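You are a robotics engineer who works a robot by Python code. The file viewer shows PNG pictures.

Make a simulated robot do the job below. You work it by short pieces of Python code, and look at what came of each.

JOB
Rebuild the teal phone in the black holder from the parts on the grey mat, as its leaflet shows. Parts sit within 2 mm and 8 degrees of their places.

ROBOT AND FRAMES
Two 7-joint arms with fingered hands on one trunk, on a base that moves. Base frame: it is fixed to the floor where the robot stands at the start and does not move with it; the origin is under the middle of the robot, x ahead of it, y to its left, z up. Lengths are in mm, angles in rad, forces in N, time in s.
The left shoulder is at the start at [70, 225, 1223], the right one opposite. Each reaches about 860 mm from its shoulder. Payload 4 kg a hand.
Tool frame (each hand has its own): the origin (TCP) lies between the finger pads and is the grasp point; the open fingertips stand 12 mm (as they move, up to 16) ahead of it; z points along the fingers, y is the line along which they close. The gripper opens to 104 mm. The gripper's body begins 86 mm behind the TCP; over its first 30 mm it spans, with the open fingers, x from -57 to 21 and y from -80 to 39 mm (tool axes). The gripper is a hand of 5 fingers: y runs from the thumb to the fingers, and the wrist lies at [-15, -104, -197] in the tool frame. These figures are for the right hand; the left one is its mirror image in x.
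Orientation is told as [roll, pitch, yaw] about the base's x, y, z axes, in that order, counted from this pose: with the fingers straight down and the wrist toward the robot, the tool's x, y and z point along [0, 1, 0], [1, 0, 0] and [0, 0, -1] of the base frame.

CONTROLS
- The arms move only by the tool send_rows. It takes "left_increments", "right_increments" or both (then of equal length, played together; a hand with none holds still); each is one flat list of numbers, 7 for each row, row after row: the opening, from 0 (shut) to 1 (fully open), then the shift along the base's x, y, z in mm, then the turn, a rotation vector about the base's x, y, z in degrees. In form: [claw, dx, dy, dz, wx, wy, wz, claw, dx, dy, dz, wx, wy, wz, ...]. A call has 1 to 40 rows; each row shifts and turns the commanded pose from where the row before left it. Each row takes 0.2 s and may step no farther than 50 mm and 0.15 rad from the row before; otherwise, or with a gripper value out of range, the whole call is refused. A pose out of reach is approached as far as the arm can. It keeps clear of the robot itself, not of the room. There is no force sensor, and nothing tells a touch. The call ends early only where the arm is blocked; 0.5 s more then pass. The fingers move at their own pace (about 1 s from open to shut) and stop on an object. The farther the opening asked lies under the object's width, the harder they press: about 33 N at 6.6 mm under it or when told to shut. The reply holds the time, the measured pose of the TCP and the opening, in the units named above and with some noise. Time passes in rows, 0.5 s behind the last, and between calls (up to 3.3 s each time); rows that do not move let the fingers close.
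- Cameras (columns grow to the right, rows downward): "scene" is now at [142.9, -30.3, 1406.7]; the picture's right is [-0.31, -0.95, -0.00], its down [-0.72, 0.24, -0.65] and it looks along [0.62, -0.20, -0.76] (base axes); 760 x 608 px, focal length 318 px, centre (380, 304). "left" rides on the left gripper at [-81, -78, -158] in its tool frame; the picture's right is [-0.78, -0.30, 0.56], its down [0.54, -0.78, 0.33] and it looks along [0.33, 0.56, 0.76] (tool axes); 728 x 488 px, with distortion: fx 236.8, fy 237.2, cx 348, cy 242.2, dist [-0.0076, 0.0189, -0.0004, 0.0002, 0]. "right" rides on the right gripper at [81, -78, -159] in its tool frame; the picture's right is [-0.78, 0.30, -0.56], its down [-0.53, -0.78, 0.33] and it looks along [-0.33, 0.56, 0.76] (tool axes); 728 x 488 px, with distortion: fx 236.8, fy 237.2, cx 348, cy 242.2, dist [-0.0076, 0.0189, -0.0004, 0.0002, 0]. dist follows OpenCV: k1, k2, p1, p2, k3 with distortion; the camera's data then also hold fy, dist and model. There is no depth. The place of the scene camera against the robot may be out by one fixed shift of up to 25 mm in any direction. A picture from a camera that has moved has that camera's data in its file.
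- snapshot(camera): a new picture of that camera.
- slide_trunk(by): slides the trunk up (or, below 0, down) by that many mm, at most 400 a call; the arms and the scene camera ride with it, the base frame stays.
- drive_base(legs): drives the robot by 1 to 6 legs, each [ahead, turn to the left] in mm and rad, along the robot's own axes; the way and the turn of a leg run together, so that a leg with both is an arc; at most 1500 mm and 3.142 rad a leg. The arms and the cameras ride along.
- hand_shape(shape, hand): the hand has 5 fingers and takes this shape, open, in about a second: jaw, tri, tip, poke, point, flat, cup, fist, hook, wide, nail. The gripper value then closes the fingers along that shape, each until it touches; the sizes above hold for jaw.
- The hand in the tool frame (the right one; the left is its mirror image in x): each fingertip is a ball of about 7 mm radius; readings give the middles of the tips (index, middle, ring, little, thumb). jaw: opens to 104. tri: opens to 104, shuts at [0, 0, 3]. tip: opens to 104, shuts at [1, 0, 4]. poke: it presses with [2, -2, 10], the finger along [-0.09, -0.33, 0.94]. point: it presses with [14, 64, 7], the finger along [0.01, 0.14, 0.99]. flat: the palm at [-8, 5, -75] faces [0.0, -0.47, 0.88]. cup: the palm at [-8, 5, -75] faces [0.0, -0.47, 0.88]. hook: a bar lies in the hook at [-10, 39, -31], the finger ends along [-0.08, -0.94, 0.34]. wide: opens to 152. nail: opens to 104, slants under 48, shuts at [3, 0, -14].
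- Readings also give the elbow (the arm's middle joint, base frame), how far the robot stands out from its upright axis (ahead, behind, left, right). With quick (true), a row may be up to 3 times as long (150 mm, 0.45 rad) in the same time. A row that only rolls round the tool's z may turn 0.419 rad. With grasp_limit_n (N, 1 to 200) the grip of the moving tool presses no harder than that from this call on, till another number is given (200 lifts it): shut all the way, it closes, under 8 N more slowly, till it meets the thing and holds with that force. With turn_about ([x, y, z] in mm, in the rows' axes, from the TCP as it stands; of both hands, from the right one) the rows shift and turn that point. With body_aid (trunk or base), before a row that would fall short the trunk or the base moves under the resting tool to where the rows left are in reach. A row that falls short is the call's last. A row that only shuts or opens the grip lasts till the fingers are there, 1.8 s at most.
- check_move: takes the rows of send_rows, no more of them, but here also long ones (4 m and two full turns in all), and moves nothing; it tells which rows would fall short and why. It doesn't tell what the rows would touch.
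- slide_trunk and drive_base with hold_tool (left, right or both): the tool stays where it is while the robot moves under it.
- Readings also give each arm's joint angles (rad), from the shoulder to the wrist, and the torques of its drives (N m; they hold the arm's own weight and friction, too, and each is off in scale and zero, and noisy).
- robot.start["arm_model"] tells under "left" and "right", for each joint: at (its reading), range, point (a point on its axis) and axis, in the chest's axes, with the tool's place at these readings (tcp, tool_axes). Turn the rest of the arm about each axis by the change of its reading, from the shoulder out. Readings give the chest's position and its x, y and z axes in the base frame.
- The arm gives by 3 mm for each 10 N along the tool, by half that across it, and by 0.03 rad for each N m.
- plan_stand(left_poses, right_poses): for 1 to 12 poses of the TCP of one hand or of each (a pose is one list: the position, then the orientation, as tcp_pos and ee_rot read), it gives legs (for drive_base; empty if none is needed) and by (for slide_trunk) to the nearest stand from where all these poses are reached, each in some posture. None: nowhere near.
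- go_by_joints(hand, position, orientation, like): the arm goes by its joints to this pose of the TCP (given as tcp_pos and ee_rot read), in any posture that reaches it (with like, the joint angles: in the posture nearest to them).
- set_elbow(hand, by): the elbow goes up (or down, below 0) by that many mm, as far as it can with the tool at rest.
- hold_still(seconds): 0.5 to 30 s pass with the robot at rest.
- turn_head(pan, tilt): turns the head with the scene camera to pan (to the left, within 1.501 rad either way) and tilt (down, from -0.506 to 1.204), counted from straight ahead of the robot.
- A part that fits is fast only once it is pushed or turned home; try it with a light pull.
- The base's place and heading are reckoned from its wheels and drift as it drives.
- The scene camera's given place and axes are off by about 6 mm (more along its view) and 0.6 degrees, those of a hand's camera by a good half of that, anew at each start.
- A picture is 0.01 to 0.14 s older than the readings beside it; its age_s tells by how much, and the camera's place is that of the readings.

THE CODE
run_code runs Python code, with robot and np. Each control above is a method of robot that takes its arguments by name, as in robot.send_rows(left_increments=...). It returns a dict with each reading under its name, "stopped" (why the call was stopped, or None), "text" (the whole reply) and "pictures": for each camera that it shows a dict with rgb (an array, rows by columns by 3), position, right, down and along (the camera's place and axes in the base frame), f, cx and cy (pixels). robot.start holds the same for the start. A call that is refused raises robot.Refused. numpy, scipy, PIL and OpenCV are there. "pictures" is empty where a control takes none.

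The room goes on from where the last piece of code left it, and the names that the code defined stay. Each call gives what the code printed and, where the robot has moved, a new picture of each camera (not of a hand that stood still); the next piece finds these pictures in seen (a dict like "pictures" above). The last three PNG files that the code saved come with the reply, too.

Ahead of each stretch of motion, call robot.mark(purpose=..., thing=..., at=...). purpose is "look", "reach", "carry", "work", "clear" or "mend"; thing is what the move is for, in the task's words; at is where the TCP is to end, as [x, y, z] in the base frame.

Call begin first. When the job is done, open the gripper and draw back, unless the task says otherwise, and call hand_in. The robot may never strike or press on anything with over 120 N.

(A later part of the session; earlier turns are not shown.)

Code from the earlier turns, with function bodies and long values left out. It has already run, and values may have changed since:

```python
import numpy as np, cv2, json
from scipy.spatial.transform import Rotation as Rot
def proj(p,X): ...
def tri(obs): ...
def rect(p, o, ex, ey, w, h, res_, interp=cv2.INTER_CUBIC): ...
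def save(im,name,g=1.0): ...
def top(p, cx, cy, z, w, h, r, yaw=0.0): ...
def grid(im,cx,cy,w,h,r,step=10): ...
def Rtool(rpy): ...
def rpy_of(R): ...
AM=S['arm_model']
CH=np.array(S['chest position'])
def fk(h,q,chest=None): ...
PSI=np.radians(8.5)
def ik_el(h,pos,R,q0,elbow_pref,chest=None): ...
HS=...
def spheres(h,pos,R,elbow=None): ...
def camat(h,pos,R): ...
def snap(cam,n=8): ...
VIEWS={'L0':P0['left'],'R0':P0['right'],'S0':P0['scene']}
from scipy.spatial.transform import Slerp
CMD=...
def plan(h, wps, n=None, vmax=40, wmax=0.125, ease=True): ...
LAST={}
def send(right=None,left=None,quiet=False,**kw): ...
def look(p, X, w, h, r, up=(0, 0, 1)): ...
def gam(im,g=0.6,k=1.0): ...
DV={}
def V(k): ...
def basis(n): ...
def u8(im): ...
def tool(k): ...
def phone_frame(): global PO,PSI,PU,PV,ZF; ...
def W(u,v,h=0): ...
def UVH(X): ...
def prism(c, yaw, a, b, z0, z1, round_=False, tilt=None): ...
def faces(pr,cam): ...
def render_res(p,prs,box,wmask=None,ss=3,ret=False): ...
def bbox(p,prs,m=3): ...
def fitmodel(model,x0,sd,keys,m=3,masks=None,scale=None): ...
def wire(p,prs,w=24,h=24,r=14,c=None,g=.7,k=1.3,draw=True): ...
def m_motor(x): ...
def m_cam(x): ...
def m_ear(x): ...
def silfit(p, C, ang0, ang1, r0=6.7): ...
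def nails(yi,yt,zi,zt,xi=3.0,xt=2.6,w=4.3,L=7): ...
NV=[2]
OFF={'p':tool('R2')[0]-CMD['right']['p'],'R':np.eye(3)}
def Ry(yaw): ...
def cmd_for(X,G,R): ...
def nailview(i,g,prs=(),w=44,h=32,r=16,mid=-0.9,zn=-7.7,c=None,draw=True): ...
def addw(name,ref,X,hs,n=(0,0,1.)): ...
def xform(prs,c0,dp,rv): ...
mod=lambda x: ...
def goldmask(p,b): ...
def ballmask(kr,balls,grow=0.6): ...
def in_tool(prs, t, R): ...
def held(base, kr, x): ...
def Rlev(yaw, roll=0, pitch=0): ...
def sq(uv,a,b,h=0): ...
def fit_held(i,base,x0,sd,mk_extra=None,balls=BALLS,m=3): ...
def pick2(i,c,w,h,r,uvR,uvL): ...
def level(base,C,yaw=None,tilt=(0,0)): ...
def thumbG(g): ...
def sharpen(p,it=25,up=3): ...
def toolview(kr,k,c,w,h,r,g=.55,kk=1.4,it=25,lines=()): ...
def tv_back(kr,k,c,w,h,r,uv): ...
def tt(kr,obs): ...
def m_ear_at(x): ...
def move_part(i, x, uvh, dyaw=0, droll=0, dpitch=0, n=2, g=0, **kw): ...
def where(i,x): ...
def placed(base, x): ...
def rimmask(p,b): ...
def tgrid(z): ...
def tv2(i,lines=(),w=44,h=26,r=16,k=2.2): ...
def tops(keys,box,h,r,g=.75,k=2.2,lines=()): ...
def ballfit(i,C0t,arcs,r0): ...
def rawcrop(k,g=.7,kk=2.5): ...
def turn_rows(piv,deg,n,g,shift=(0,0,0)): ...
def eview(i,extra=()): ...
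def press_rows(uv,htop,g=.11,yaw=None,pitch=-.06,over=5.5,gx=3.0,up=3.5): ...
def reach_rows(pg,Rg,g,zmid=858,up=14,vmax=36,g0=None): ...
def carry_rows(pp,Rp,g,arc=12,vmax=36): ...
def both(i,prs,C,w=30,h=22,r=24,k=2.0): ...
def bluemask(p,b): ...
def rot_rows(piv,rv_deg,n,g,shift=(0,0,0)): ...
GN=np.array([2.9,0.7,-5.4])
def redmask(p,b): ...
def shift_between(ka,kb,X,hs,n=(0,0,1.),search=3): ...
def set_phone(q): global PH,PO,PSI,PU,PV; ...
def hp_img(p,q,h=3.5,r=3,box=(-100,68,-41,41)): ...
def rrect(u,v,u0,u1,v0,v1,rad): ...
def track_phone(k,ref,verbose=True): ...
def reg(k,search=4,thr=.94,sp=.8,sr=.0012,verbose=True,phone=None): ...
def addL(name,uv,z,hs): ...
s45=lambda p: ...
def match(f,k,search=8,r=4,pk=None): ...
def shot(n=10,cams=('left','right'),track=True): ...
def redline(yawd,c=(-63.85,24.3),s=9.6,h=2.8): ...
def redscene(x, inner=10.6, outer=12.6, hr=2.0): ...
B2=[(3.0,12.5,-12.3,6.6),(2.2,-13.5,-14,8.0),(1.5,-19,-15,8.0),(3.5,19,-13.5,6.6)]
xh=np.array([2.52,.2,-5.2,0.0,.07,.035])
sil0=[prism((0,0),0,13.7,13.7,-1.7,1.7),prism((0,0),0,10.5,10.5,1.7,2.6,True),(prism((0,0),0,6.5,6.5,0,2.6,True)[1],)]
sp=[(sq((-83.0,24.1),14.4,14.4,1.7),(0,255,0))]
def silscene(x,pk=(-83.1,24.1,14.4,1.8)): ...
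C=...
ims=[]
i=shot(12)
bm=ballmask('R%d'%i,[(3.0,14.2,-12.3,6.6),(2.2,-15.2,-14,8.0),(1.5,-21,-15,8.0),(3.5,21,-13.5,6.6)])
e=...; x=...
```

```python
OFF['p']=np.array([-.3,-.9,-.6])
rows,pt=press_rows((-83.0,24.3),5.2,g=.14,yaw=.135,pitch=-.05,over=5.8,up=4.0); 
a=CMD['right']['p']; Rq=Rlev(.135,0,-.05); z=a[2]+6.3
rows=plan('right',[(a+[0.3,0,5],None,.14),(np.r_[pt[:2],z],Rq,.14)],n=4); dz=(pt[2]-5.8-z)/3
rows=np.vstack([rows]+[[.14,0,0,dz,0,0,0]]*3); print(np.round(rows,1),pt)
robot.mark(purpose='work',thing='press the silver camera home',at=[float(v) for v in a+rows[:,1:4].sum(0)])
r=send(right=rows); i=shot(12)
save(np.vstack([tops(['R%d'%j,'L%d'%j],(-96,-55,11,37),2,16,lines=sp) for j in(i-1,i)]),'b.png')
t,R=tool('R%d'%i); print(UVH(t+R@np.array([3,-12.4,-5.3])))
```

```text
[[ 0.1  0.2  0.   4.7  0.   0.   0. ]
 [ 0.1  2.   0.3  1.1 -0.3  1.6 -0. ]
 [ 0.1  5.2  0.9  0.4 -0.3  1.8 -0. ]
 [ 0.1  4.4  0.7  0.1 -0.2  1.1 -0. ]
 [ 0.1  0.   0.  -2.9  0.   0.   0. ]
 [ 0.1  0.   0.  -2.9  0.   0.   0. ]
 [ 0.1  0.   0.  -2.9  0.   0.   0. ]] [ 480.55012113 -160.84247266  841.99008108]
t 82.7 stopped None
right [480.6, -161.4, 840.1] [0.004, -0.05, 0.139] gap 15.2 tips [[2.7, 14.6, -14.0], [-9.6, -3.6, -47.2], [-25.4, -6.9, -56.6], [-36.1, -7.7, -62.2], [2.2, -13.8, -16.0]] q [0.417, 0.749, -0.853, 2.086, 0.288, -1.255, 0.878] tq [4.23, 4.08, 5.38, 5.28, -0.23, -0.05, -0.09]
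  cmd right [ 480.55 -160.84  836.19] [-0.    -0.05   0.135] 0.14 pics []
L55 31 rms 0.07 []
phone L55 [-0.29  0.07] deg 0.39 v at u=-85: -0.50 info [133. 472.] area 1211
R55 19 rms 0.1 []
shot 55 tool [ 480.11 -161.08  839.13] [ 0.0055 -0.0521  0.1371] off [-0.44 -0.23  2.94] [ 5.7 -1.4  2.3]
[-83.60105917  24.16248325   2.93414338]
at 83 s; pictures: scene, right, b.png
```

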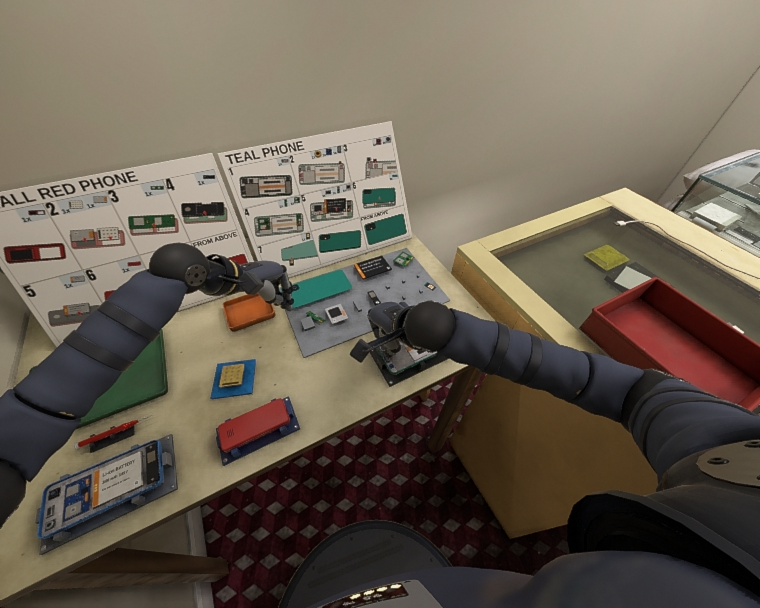

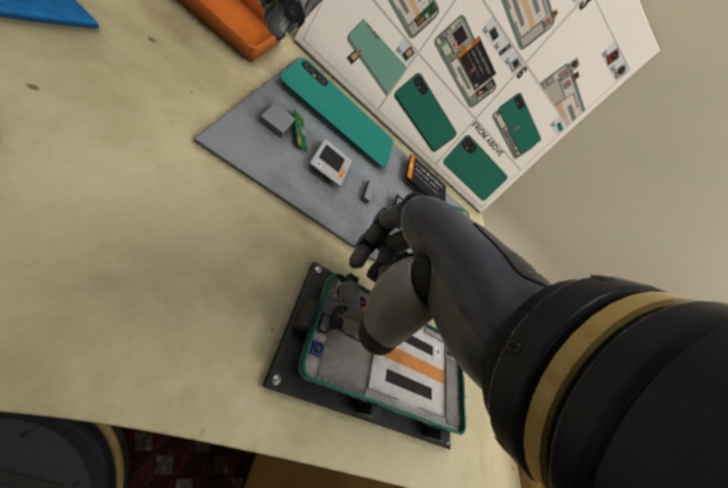

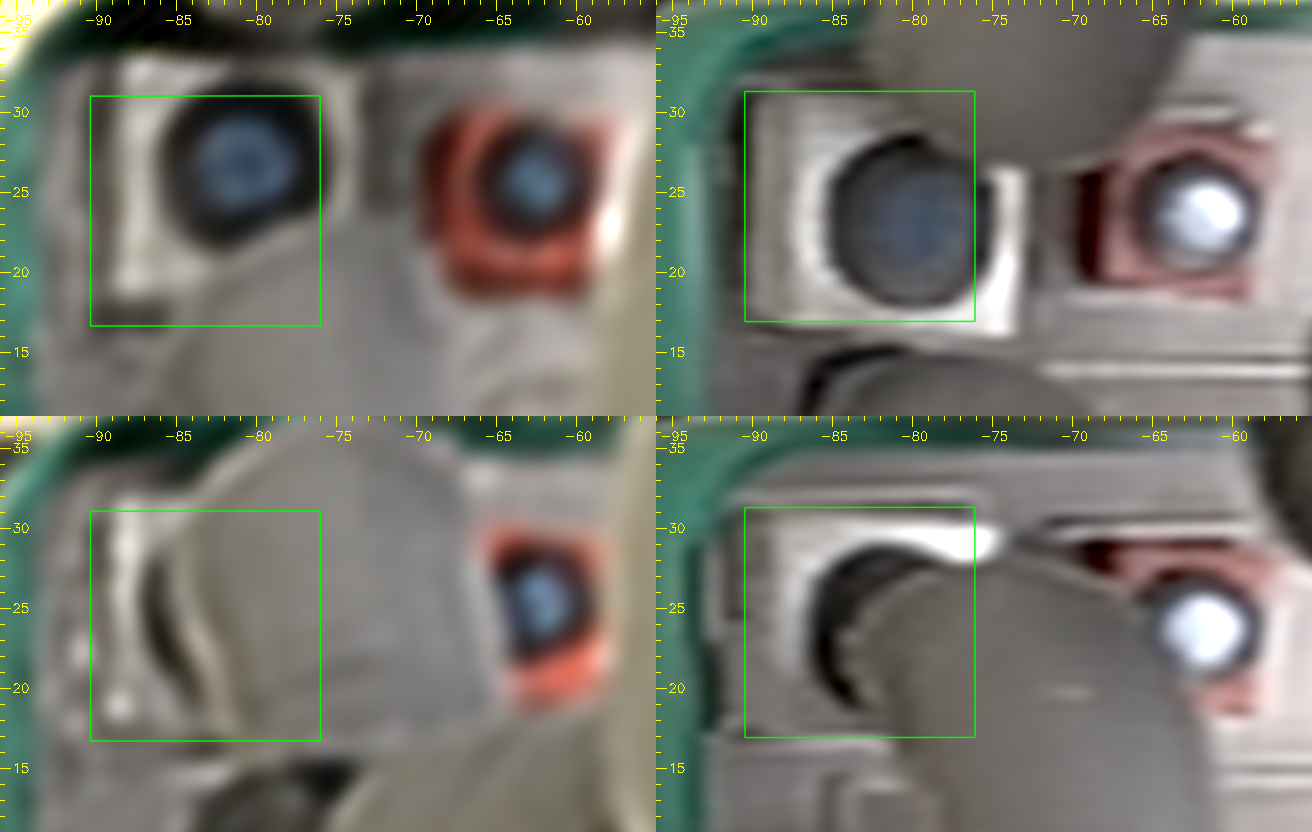

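```python
VIEWS['L55b']=snap('left',30); reg('L55b')
ims=[]
for k in ['L55b','R47','R49','R55']:
    p=sharpen(V(k),20 if k[0]=='R' else 6); ims.append(grid(gam(np.clip(top(p,598,-50,824,80,80,8),0,255),.7,1.6),598,-50,80,80,8,5))
save(np.vstack([np.hstack(ims[:2]),np.hstack(ims[2:])]),'a.png')
print([ (k,V(k)['position'].round()) for k in VIEWS if k in('L1','L2','L3','R1','R2','R3','R4','R5','L55b','R47')]); print(list(VIEWS)[:30])
```

```text
L55b 31 rms 0.07 []
[('R1', array([ 412., -223., 1084.])), ('R2', array([ 452., -229., 1038.])), ('L1', array([ 493.,   33., 1065.])), ('R3', array([ 510., -239.,  983.])), ('L3', array([ 493.,   33., 1065.])), ('R4', array([ 511., -240.,  985.])), ('R5', array([ 510., -240.,  986.])), ('R47', array([ 537., -166.,  978.])), ('L55b', array([ 492.,   33., 1066.]))]
['L0', 'R0', 'S0', 'R1', 'R2', 'L1', 'R3', 'L3', 'R4', 'L4', 'R5', 'L5', 'R6', 'L6', 'R7', 'L7', 'R8', 'L8', 'R9', 'L9', 'R10', 'L10', 'R11', 'L11', 'R12', 'L12', 'R13', 'L13', 'R14', 'L14']
at 83 s; pictures: a.png
```

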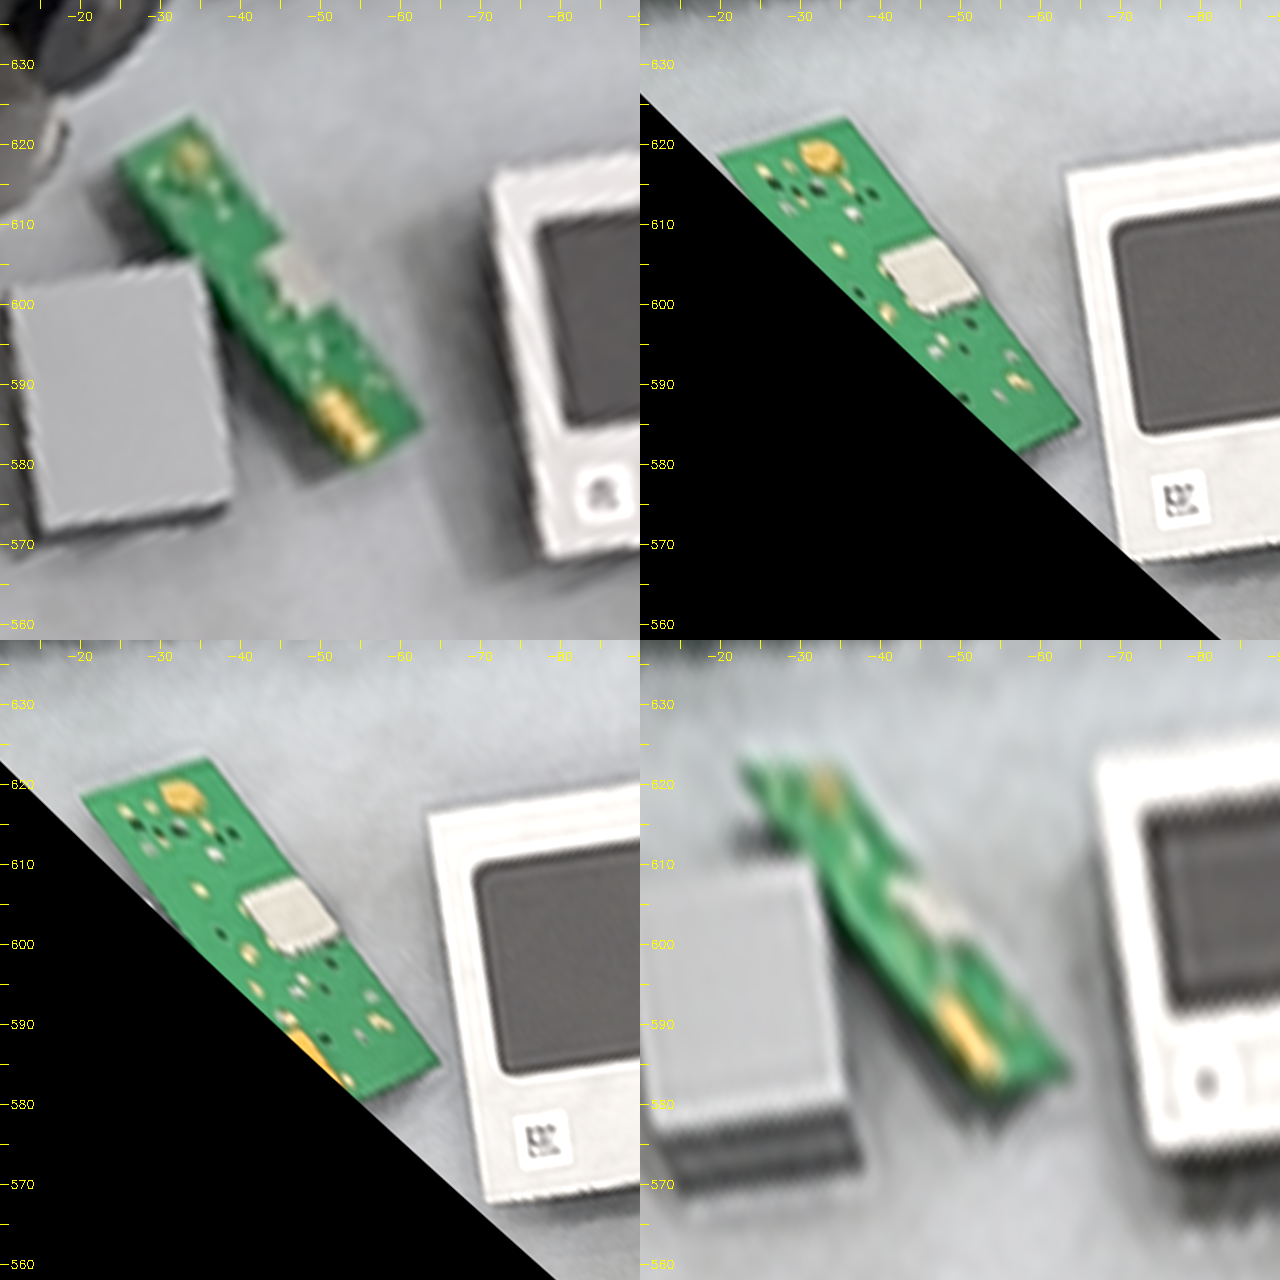

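```python
def topuv(k,xy,z=824): return (V(k),proj(V(k),[xy[0],xy[1],z])[0])
obs={'FR':[('L55b',(623.6,-34.2)),('R47',(623.4,-35.9)),('R49',(623.5,-36.2))],
'NR':[('L55b',(585,-63.2)),('R47',(585.3,-65.2)),('R49',(585.2,-65.1)),('R55',(583,-64.3))],
'FL':[('L55b',(618.2,-24.4)),('R47',(618.6,-19.7)),('R49',(618.6,-20.1)),('R55',(623,-22.3))],
'NL':[('L55b',(579.5,-54.5)),('R55',(580,-52.5))]}
for n,o in obs.items(): print(n,*tri([topuv(k,xy) for k,xy in o]))
C=np.array([601,-45,826.])
ks=['L55b','R47','R49','R55','R2','R1']; 
for k in VIEWS:
    if k[0]=='R':
        p=V(k); uv=proj(p,C)[0]; 
        if 0<uv[0]<728 and 0<uv[1]<488: print(k,p['position'].round(),uv.round(),end='; ')
ims=[look(sharpen(V(k),20 if k[0]=='R' else 6),C,70,56,7)[0] for k in ks]
save(gam(np.clip(np.vstack([np.hstack(ims[:3]),np.hstack(ims[3:])]),0,255),.7,1.6),'a.png')
```

```text
FR [624.41568081 -34.65911122 822.32267467] [array([0.1, 0. ]), array([0.6, 0.2]), array([-0.4, -0.3])]
NR [585.8043556  -63.89996348 821.90074643] [array([-0. ,  0.1]), array([-0.2,  0.2]), array([0.2, 0.2]), array([ 0.1, -0.1])]
FL [616.41403619 -23.83019762 828.21605289] [array([-0.1, -0.5]), array([0.6, 0.3]), array([-0.3, -0.1]), array([-0.5, -0. ])]
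NL [578.41406195 -53.31990982 825.87645576] [array([0.2, 0.5]), array([ 0.6, -0. ])]
R0 [ 350. -353. 1218.] [68. 74.]; R1 [ 412. -223. 1084.] [174.  98.]; R2 [ 452. -229. 1038.] [126.  65.]; R7 [ 378. -250.  997.] [175.  63.]; R8 [ 379. -250.  991.] [176.  57.]; R9 [ 379. -250.  992.] [176.  58.]; R10 [ 412. -228.  997.] [172.  11.]; R11 [ 512. -181.  985.] [31. 67.]; R12 [ 512. -181.  986.] [29. 68.]; R13 [ 356.  -86. 1005.] [302. 106.]; R14 [ 361.  -81. 1000.] [295. 101.]; R15 [ 360.  -82. 1000.] [295.  99.]; R16 [359. -82. 999.] [295.  98.]; R17 [361. -81. 998.] [290.  97.]; R18 [351. -94. 997.] [313. 104.]; R19 [352. -94. 997.] [313. 103.]; R20 [ 341. -112.  997.] [340. 118.]; R21 [ 342. -112.  996.] [339. 117.]; R22 [ 341. -112.  996.] [339. 117.]; R24 [ 346. -103.  992.] [325. 127.]; R28 [ 333.  -96. 1004.] [320. 104.]; R29 [334. -96. 998.] [322. 100.]; R30 [334. -96. 998.] [322. 100.]; R31 [333. -96. 999.] [322. 100.]; R32 [333. -96. 998.] [322. 100.]; R33 [333. -96. 998.] [322. 100.]; R34 [ 343.  -94. 1004.] [328.  92.]; R35 [327. -98. 994.] [319. 107.]; R36 [327. -97. 994.] [319. 107.]; R37 [338. -97. 995.] [317. 112.]; R40 [ 368. -114.  995.] [282. 116.]; R41 [ 368. -114.  991.] [282. 113.]; R42 [ 368. -113.  991.] [282. 113.]; R43 [ 358. -116.  984.] [278. 122.]; R44 [ 358. -116.  983.] [278. 121.]; R45 [ 360. -115.  989.] [277. 126.]; R46 [ 384. -114.  994.] [284. 116.]; R47 [ 537. -166.  978.] [ 24. 123.]; R48 [ 537. -166.  978.] [ 24. 123.]; R49 [ 537. -166.  986.] [ 32. 136.]; R50 [363. -97. 994.] [299. 128.]; R51 [362. -98. 992.] [303. 128.]; R52 [356. -99. 987.] [301. 133.]; R53 [ 356. -100.  987.] [300. 132.]; R54 [ 356. -101.  986.] [300. 132.]; R55 [380. -96. 995.] [301. 130.];
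at 83 s; pictures: a.png
```

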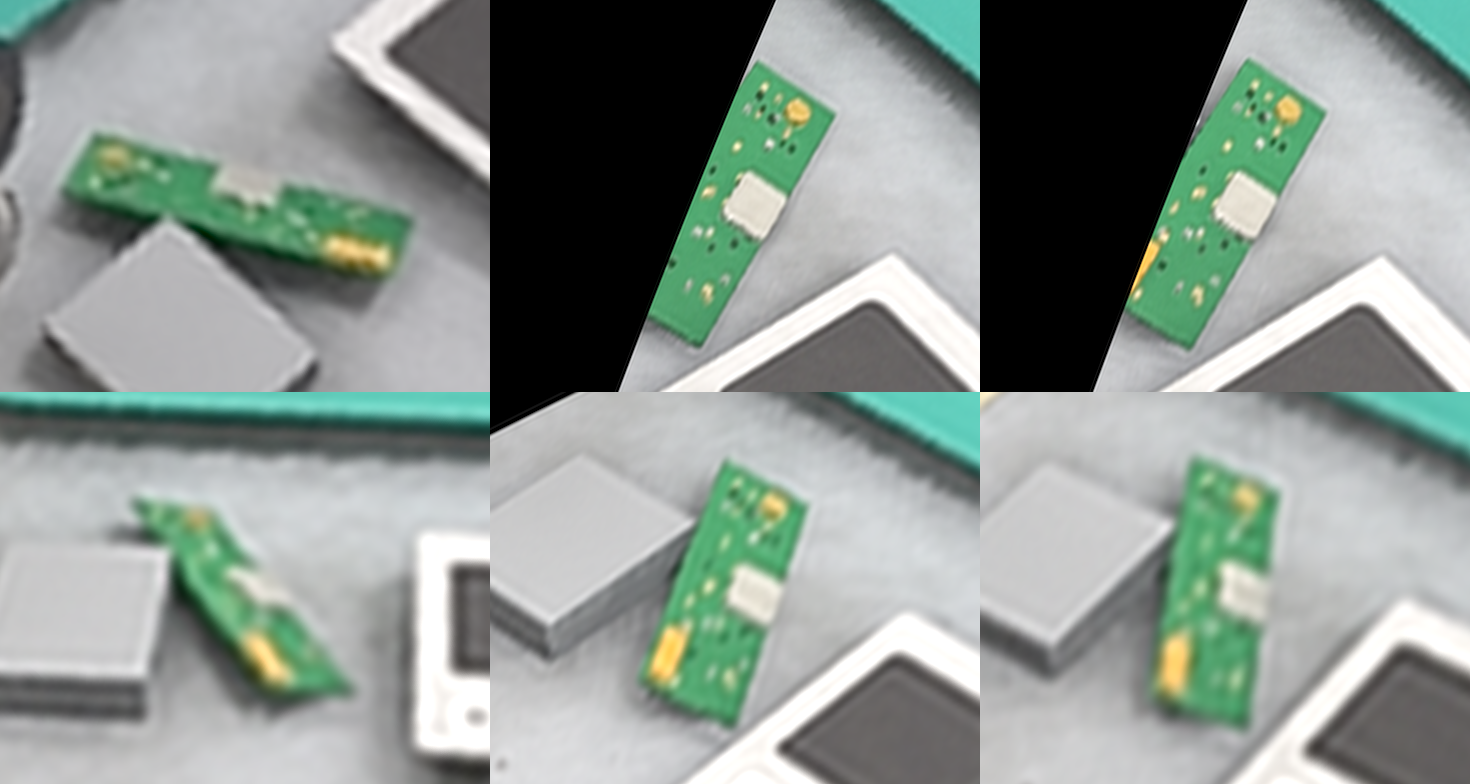

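```python
def side(kl,kr,x=2.5,y0=-70,y1=60,z0=-70,z1=10,r=9):
    t,R=tool(kr); p=sharpen(V(kl),6 if kl[0]=='L' else 20)
    im=u8(gam(np.clip(rect(p,t+R@np.array([x,y1,z0]),-R[:,1],R[:,2],y1-y0,z1-z0,r,cv2.INTER_LANCZOS4),0,255),.6,2))
    for y in range(y0,y1,10): X=int((y1-y)*r); cv2.line(im,(X,0),(X,10),(255,255,0)); cv2.putText(im,str(y),(X-10,24),0,.45,(255,255,0))
    for z in range(z0,z1,10): Y=int((z-z0)*r); cv2.line(im,(0,Y),(10,Y),(255,255,0)); cv2.putText(im,str(z),(12,Y+4),0,.45,(255,255,0))
    print('cam in tool',(R.T@(p['position']-t)).round())
    return im
save(np.vstack([side('L47b','R47'),side('L55b','R55')]),'a.png')
```

```text
cam in tool [ 281.  -96. -248.]
cam in tool [ 192.   50. -223.]
at 83 s; pictures: a.png
```

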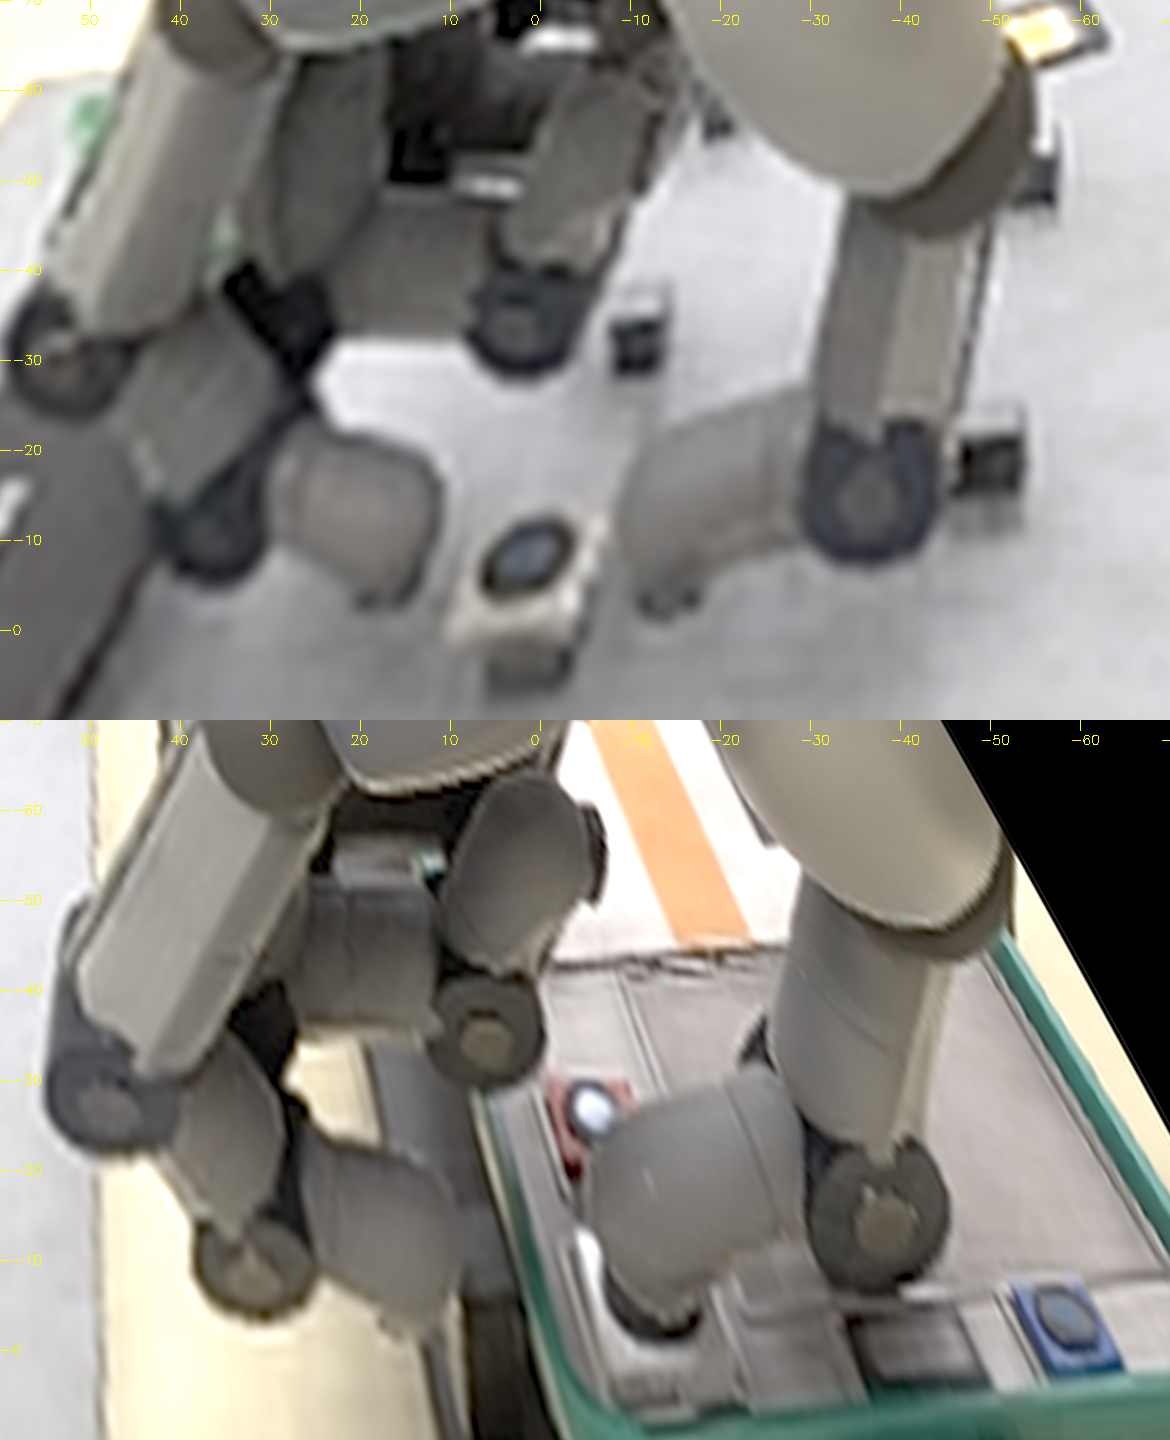

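```python
def slab(x): # top centre xyz, yaw, roll (left edge up +), pitch, a (narrow), b (long), t
    pr=[prism((0,0),0,x[6],x[7],-x[8],0)]
    Q=(Rot.from_euler('z',x[3])*Rot.from_euler('y',x[5])*Rot.from_euler('x',x[4])).as_rotvec()
    return xform(pr,[0,0,0],np.array(x[:3]),Q)
def greenview(k):
    p=dict(V(k)); I=p['rgb']; g=(I[...,1]-I[...,0])/(I.mean(2)+25)*200
    p['rgb0']=I; p['rgb']=np.repeat(g[...,None],3,2); return p
def gmask(p,b):
    I=p['rgb0'][b[1]:b[3],b[0]:b[2]]; gold=(I[...,0]-I[...,2])>28
    usb=np.zeros(gold.shape,np.uint8); cv2.fillConvexPoly(usb,np.round(proj(p,USB)-b[:2]).astype(np.int32),1)
    return 1.-cv2.dilate((gold|(usb>0)).astype(np.uint8),np.ones((3,3),np.uint8))
xb0=np.array([601.1,-43.9,825.1,np.radians(37),np.radians(24),0,14.5,48.3,1.3])
Qb=(Rot.from_euler('z',xb0[3])*Rot.from_euler('x',xb0[4])).as_matrix()
USB=xb0[:3]+np.array([[-4.5,0,.5],[4.5,0,.5],[4.5,-8,.5],[-4.5,-8,.5]])@Qb.T
ks=['L55b','R2','R1','R55','R13','R10']
xb,e=fitmodel(slab,xb0,[2,2,2,.1,.1,.05,1,1,.6],[greenview(k) for k in ks],m=2,masks=gmask)
print(xb.round(2),np.degrees(xb[3:6]).round(1),e); print(slab(xb)[0][0].round(1),slab(xb)[0][1].round(1))
ims=[wire(sharpen(V(k),20 if k[0]=='R' else 6),slab(xb),60,50,8,None,.7,1.6) for k in ['L55b','R2','R49','R55','R13','R10']]
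save(np.vstack([np.hstack(ims[:3]),np.hstack(ims[3:])]),'a.png')
```

```text
[ 6.0135e+02 -4.3530e+01  8.2536e+02  6.6000e-01  4.4000e-01  1.0000e-02
  1.4340e+01  4.6870e+01  1.9100e+00] [37.6 25.3  0.6] 10.135025858661301
[[578.3 -52.  827. ]
 [586.2 -62.3 820.8]
 [623.3 -33.8 820.3]
 [615.5 -23.5 826.4]] [[578.9 -52.7 828.7]
 [586.7 -63.  822.5]
 [623.8 -34.4 822. ]
 [616.  -24.1 828.2]]
at 83 s; pictures: a.png
```

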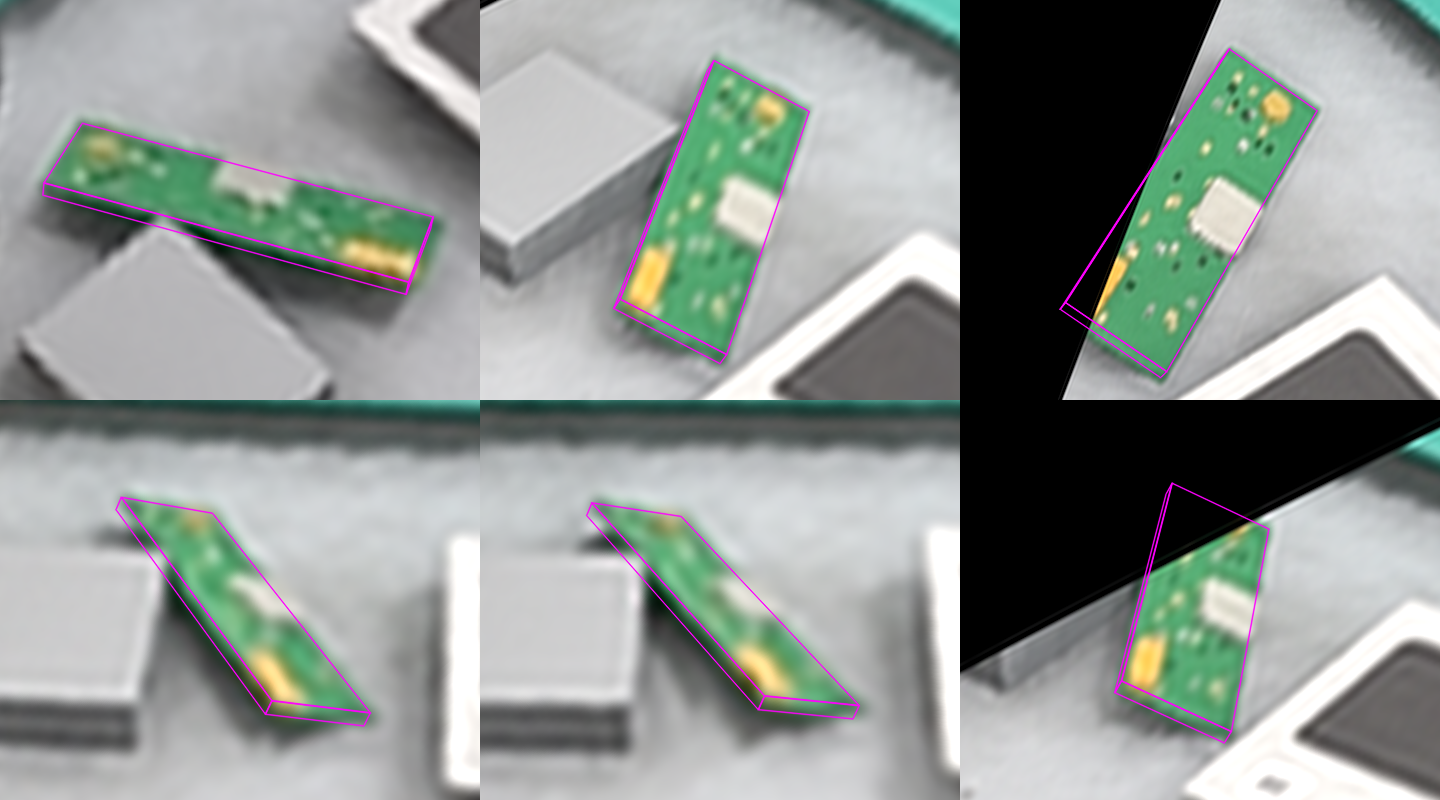

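```python
qR=np.array(LAST['right_joint angles']); qL=np.array(LAST['left_joint angles']); ch=np.array(LAST['chest position']); print(ch,CH,LAST['trunk travel left (down, up)'])
p,Rq,P=fk('right',qR); print(p.round(),P.round()); print(np.array(AM['right']['range']).round(2).tolist())
print('upper',np.linalg.norm(P[3]-P[1]),'fore',np.linalg.norm(P[5]-P[3]))
def tryp(h,pos,yaw,pitch,roll=0,dz=0,q0=None):
    q0=(qR if h=='right' else qL) if q0 is None else q0; sg=-1 if h=='right' else 1
    q,e=ik_el(h,np.array(pos,float),Rlev(np.radians(yaw),np.radians(roll),np.radians(pitch)),q0,np.array([250,sg*450,1050+dz]),CH+[0,0,dz])
    P=fk(h,q,CH+[0,0,dz])[2]; print(h,pos,yaw,pitch,'dz',dz,'err %.1f'%e,q.round(2),'elbow',P[3].round(),'wrist',P[5].round()); return q
for dz in (0,-100):
    tryp('right',(613,-35,820),117,-12,dz=dz); tryp('right',(613,-35,820),-65,5,dz=dz)
    tryp('right',(475,-295,838),92,0,dz=dz); tryp('right',(475,-295,838),-85,0,dz=dz)
tryp('left',(613,-35,820),-65,8); tryp('left',(475,-295,838),-85,0); tryp('left',(613,-35,820),117,-12);tryp('left',(475,-295,838),92,0)
tryp('right',(611,-186,826),97,0); tryp('right',(611,-186,826),-83,0)
```

```text
[-4.000e-01 -1.500e+00  1.222e+03] [ 3.0000e-01 -3.0000e-01  1.2224e+03] [-718.0, 222.0]
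[ 481. -161.  840.] [[  70. -155. 1222.]
 [  70. -225. 1223.]
 [  99. -293. 1156.]
 [ 184. -439.  998.]
 [ 253. -364.  999.]
 [ 370. -192. 1032.]
 [ 405. -187.  989.]]
[[-1.15, 2.97], [-0.4, 2.57], [-2.57, 2.57], [0.03, 2.51], [-2.86, 2.86], [-2.01, 2.01], [-3.0, 3.0]]
upper 330.5932775776931 fore 310.59945317509283
right (613, -35, 820) 117 -12 dz 0 err 20.3 [ 1.18 -0.05 -1.07  0.13  1.81 -1.54 -2.01] elbow [ 378. -191. 1108.] wrist [ 668. -158. 1000.]
right (613, -35, 820) -65 5 dz 0 err 0.0 [ 1.19 -0.02 -1.56  0.92  0.77 -1.65  2.13] elbow [ 376. -200. 1099.] wrist [ 563.   37. 1026.]
right (475, -295, 838) 92 0 dz 0 err 0.0 [ 0.64  0.97 -0.8   1.51  1.74 -1.3  -1.36] elbow [ 199. -490. 1073.] wrist [ 494. -399. 1035.]
right (475, -295, 838) -85 0 dz 0 err 0.0 [ 0.24 -0.08 -0.03  1.82 -0.77 -1.91  1.21] elbow [ 168. -197.  908.] wrist [ 451. -192. 1035.]
right (613, -35, 820) 117 -12 dz -100 err 0.1 [ 1.3   0.02 -1.13  0.31  1.91 -1.65 -1.82] elbow [ 391. -215. 1042.] wrist [ 691. -156.  991.]
right (613, -35, 820) -65 5 dz -100 err 0.0 [ 0.85 -0.27 -0.5   1.1  -0.38 -1.99  1.51] elbow [ 319. -129.  928.] wrist [ 563.   37. 1026.]
right (475, -295, 838) 92 0 dz -100 err 0.0 [ 0.76  1.05 -0.73  1.64  1.81 -1.45 -1.2 ] elbow [ 203. -504. 1005.] wrist [ 494. -399. 1035.]
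right (475, -295, 838) -85 0 dz -100 err 0.0 [ 1.64  0.81 -1.94  1.95  1.18 -1.83  2.63] elbow [ 310. -452. 1132.] wrist [ 451. -192. 1035.]
left (613, -35, 820) -65 8 dz 0 err 0.0 [ 1.08  0.12 -1.28  0.94  1.25 -0.99 -0.42] elbow [ 365.  244. 1073.] wrist [ 595.   40. 1030.]
left (475, -295, 838) -85 0 dz 0 err 1.9 [ 1.14 -0.38 -1.57  0.74  1.45 -0.79 -0.45] elbow [ 342.   83. 1098.] wrist [ 480. -188. 1035.]
left (613, -35, 820) 117 -12 dz 0 err 91.0 [ 1.21 -0.38 -1.57  0.34  1.01 -1.93  2.74] elbow [ 350.   83. 1118.] wrist [ 581. -105. 1031.]
left (475, -295, 838) 92 0 dz 0 err 155.0 [ 1.15 -0.38 -1.57  0.99  1.03 -1.82  2.95] elbow [ 343.   83. 1101.] wrist [ 417. -217. 1069.]
right (611, -186, 826) 97 0 dz 0 err 0.0 [ 1.06  0.45 -1.09  0.79  1.73 -1.36 -1.55] elbow [ 340. -353. 1081.] wrist [ 639. -288. 1023.]
right (611, -186, 826) -83 0 dz 0 err 0.0 [ 1.25  0.27 -1.67  1.09  0.91 -1.72  2.35] elbow [ 376. -295. 1119.] wrist [ 583.  -84. 1023.]
at 83 s; pictures: none, as the robot has not moved
```

```python
print(HS.round())
def clear(pl,Rl,pr,Rr):
    A=spheres('left',np.array(pl,float),Rl); B=spheres('right',np.array(pr,float),Rr)
    return (np.linalg.norm(A[:,None,:3]-B[None,:,:3],axis=2)-A[:,None,3]-B[None,:,3]).min()
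RP={'sub':((615,-38,817),Rlev(1.83)),'subup':((600,-60,860),Rlev(1.7)),'shield':((593,-90,826),Rlev(.17)),'shield90':((593,-90,826),Rlev(1.74)),'cover':((683,-66,826),Rlev(.17)),'coverR':((688,-96,826),Rlev(.17)),'phoneL':(W(-63,-10,0),Rlev(.17)),'phoneL90':(W(-63,-10,0),Rlev(1.74)),'simins':(W(-72,-50,0),Rlev(1.72))}
for pl,rl in [((590,10,895),(-.2,-.06,-.72)),((591,64,901),(-.34,.01,-.6)),((575,70,905),(-.34,.01,-.65)),((560,60,905),(-.3,0,-.75))]:
    Rl=Rtool(rl); print(pl,rl,{k:round(clear(pl,Rl,*v)) for k,v in RP.items()})
    c=camat('left',np.array(pl,float),Rl); print('   cam',c['position'].round(),proj(c,[W(-95,36,0),W(-95,-36,0),W(62,36,0),W(62,-36,0),[600,-45,825],[720,-299,830],[683,-66,830],[613,-333,823]]).round().tolist())
for yaw,roll in((103,0),(106,0),(106,-3),(106,3)): tryp('right',(615,-38,817),yaw,0,roll)
```

```text
[[   0.    0.    0.   15.]
 [ -27.    8.    0.   15.]
 [ -42.   10.  -12.   12.]
 [ -15.   35.  -45.   45.]
 [   0.  -35.  -45.   30.]
 [ -18.  -20. -100.   58.]
 [ -15.  -70. -150.   45.]
 [ -15. -104. -197.   50.]
 [  87.  -88. -172.   32.]
 [  40.  -90. -175.   25.]]
(590, 10, 895) (-0.2, -0.06, -0.72) {'sub': -40, 'subup': -41, 'shield': 27, 'shield90': 4, 'cover': -37, 'coverR': -9, 'phoneL': 156, 'phoneL90': 155, 'simins': 179}
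   cam [ 492.   32. 1061.] [[560.0, 196.0], [711.0, 195.0], [565.0, 81.0], [684.0, 53.0], [392.0, 260.0], [392.0, 107.0], [342.0, 226.0], [468.0, 90.0]]
(591, 64, 901) (-0.34, 0.01, -0.6) {'sub': 14, 'subup': 11, 'shield': 83, 'shield90': 53, 'cover': 24, 'coverR': 45, 'phoneL': 216, 'phoneL90': 198, 'simins': 221}
   cam [ 515.   88. 1078.] [[577.0, 194.0], [697.0, 208.0], [597.0, 94.0], [701.0, 88.0], [413.0, 230.0], [427.0, 89.0], [367.0, 193.0], [503.0, 87.0]]
(575, 70, 905) (-0.34, 0.01, -0.65) {'sub': 18, 'subup': 13, 'shield': 82, 'shield90': 55, 'cover': 19, 'coverR': 40, 'phoneL': 217, 'phoneL90': 195, 'simins': 216}
   cam [ 500.   97. 1082.] [[546.0, 181.0], [646.0, 190.0], [562.0, 91.0], [647.0, 85.0], [400.0, 222.0], [409.0, 90.0], [356.0, 189.0], [479.0, 86.0]]
(560, 60, 905) (-0.3, 0, -0.75) {'sub': 11, 'subup': -1, 'shield': 63, 'shield90': 41, 'cover': 1, 'coverR': 23, 'phoneL': 199, 'phoneL90': 176, 'simins': 199}
   cam [ 482.   91. 1080.] [[512.0, 170.0], [601.0, 170.0], [519.0, 83.0], [592.0, 72.0], [380.0, 223.0], [379.0, 95.0], [335.0, 195.0], [444.0, 85.0]]
right (615, -38, 817) 103 0 dz 0 err 0.0 [ 1.12  0.11 -1.17  0.57  1.71 -1.29 -1.54] elbow [ 371. -244. 1086.] wrist [ 653. -136. 1014.]
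right (615, -38, 817) 106 0 dz 0 err 0.0 [ 1.14  0.08 -1.18  0.49  1.72 -1.33 -1.62] elbow [ 373. -232. 1091.] wrist [ 658. -134. 1014.]
right (615, -38, 817) 106 0 dz 0 err 0.0 [ 1.11  0.14 -1.17  0.63  1.7  -1.28 -1.58] elbow [ 368. -253. 1082.] wrist [ 648. -137. 1015.]
right (615, -38, 817) 106 0 dz 0 err 0.2 [ 1.18 -0.04 -1.13  0.24  1.7  -1.4  -1.71] elbow [ 378. -193. 1106.] wrist [ 668. -131. 1013.]
at 83 s; pictures: none, as the robot has not moved
```

```python
OFF['p']=np.array([0,0,-1.2])
Rs=Rlev(np.radians(105),0,0); ps=cmd_for([615,-38,836],GN,Rs); a=CMD['right']['p']; R1=CMD['right']['R']; sl=Slerp([0,1],Rot.from_matrix([R1,Rs]))
rr=plan('right',[(a+[0,0,16],None,.16),(np.array([535,-125,868]),sl(.42).as_matrix(),.22),(ps+[-6,-8,14],sl(.93).as_matrix(),.25),(ps,Rs,.25)],wmax=.14)
n=len(rr); PL2=np.array([591.,68,903]); RL2=Rtool((-.34,.01,-.6))
rl=plan('left',[(PL2,RL2,0)],n=8); rl=np.vstack([rl,np.zeros((n-8,7))]); print(n,np.round(rr,1))
pR=a.copy();RR=R1.copy();pL=CMD['left']['p'].copy();RL=CMD['left']['R'].copy(); cl=[]
for x,y in zip(rr,rl):
    pR=pR+x[1:4];RR=Rot.from_rotvec(np.radians(x[4:])).as_matrix()@RR;pL=pL+y[1:4];RL=Rot.from_rotvec(np.radians(y[4:])).as_matrix()@RL; cl.append(round(clear(pL,RL,pR,RR)))
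print(cl)
dn=[[.25,0,0,-14,0,0,0]]
print(robot.check_move(right_increments=[float(v) for v in np.vstack([rr,dn]).ravel()],left_increments=[float(v) for v in np.vstack([rl,np.zeros((1,7))]).ravel()])['text'])
```

```text
19 [[ 0.1  0.   0.   7.9  0.   0.   0. ]
 [ 0.2  0.   0.   8.   0.   0.   0. ]
 [ 0.2  1.1  0.6  3.4 -0.1  0.1  4.3]
 [ 0.2  3.9  2.3  3.4 -0.1  0.1  5.2]
 [ 0.2  7.   4.2  3.2 -0.2  0.1  5.8]
 [ 0.2  9.8  6.1  2.6 -0.2  0.1  6.3]
 [ 0.2 11.8  7.7  1.9 -0.2  0.1  6.8]
 [ 0.2 12.4  8.5  1.1 -0.2  0.1  7.1]
 [ 0.2 11.3  8.6  0.2 -0.2  0.1  7.3]
 [ 0.2 12.4 10.9 -1.  -0.2  0.1  7.7]
 [ 0.2 13.6 13.2 -2.2 -0.2  0.1  7.6]
 [ 0.2 13.6 13.9 -3.2 -0.2  0.1  7.4]
 [ 0.2 12.3 13.2 -3.8 -0.2  0.1  7.1]
 [ 0.2 10.2 11.3 -4.1 -0.2  0.1  6.7]
 [ 0.2  7.5  8.7 -4.1 -0.2  0.1  6.1]
 [ 0.2  4.8  5.9 -3.9 -0.1  0.1  5.3]
 [ 0.2  2.9  3.7 -4.9 -0.1  0.1  2.8]
 [ 0.2  1.8  2.5 -5.1 -0.1  0.   2.2]
 [ 0.2  1.   1.5 -3.7 -0.   0.   1.6]]
[118, 122, 138, 143, 142, 137, 129, 117, 102, 84, 65, 47, 31, 19, 10, 6, 5, 6, 7]
every row is in reach
left fingertips at the last pose, as now bent (base frame): [[586.0, 62.0, 903.0], [597.0, 73.0, 898.0], [607.0, 88.0, 895.0], [620.0, 101.0, 901.0], [598.0, 63.0, 907.0]]
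right fingertips at the last pose, as now bent (base frame): [[611.0, -25.0, 832.0], [628.0, -40.0, 865.0], [644.0, -39.0, 874.0], [655.0, -37.0, 880.0], [620.0, -53.0, 834.0]]
at 83 s; pictures: scene
```

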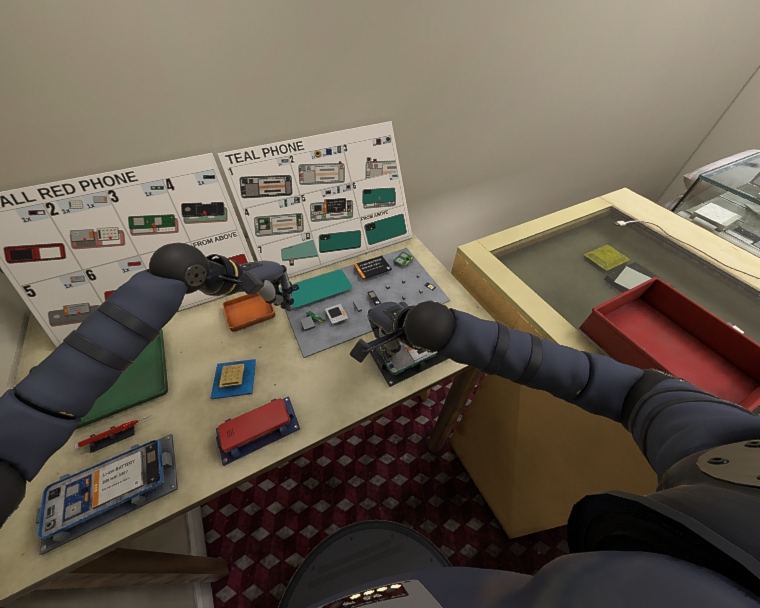

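```python
PL2=np.array([591.,75,903]); rl=plan('left',[(PL2,RL2,0)],n=8); rl=np.vstack([rl,np.zeros((n-8,7))])
robot.mark(purpose='reach',thing='sub-board',at=[float(v) for v in ps])
r=send(right=rr,left=rl)
NV[0]+=1; i=NV[0]; VIEWS['L%d'%i]=snap('left',30); VIEWS['R%d'%i]=snap('right',16); VIEWS['R%d'%i]['cmd']=dict(CMD['right'])
reg('L%d'%i,search=6,thr=.9,sp=2,sr=.004); reg('R%d'%i,search=6,thr=.9,sp=2,sr=.004); print(DV.get('L%d'%i),DV.get('R%d'%i))
t,R=tool('R%d'%i); print(i,t.round(2),(t+R@GN).round(2),rpy_of(R).round(3),(t-CMD['right']['p']).round(2))
save(np.hstack([wire(sharpen(V(c+str(i)),20 if c=='R' else 6),slab(xb),80,70,8,np.array([608,-40,828.]),.7,1.6) for c in 'RL']),'a.png')
```

```text
t 87.1 stopped None
right [616.4, -37.7, 831.7] [0.004, 0.004, 1.832] gap 25.8 tips [[2.0, 20.3, -14.5], [-8.6, -2.9, -46.6], [-25.4, -6.9, -56.6], [-36.1, -7.7, -62.2], [1.7, -21.1, -15.2]] q [1.115, 0.086, -1.025, 0.557, 1.569, -1.381, -1.552] tq [12.25, -1.84, 5.27, 6.19, 0.59, -0.05, -0.01]
left [590.4, 74.3, 903.0] [-0.337, 0.008, -0.597] gap 0.0 tips [[-6.6, -0.8, 3.1], [9.0, 2.0, 3.5], [27.2, 3.3, 0.1], [42.4, 6.4, -11.9], [-0.9, 8.9, -3.1]] q [0.838, 0.508, -0.831, 1.477, 1.162, -1.114, 0.14] tq [14.73, 3.08, 4.25, 3.23, 0.31, 0.92, 0.04]
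  cmd right [617.98 -37.93 831.8 ] [0.     0.     1.8326] 0.25 pics []
  cmd left [591.  75. 903.] [-0.34  0.01 -0.6 ] 0.0 pics []
L56 28 rms 0.22 [('spot2', [0.3, -0.6]), ('spot3', [0.6, -0.6])]
R56 5 rms 0.22 []
[ 1.04483312e+00  1.50015236e+00 -2.07041749e-01 -3.63590806e-04
 -1.19421276e-03  1.33078976e-03] [-1.29332414e+00 -5.55815116e-01 -1.04821007e+00 -2.04963591e-04
 -1.35328424e-03 -2.47746735e-03]
56 [617.18 -40.3  830.49] [614.21 -40.34 835.89] [0.003 0.003 1.828] [-0.8  -2.37 -1.31]
at 87 s; pictures: scene, right, left, a.png
```

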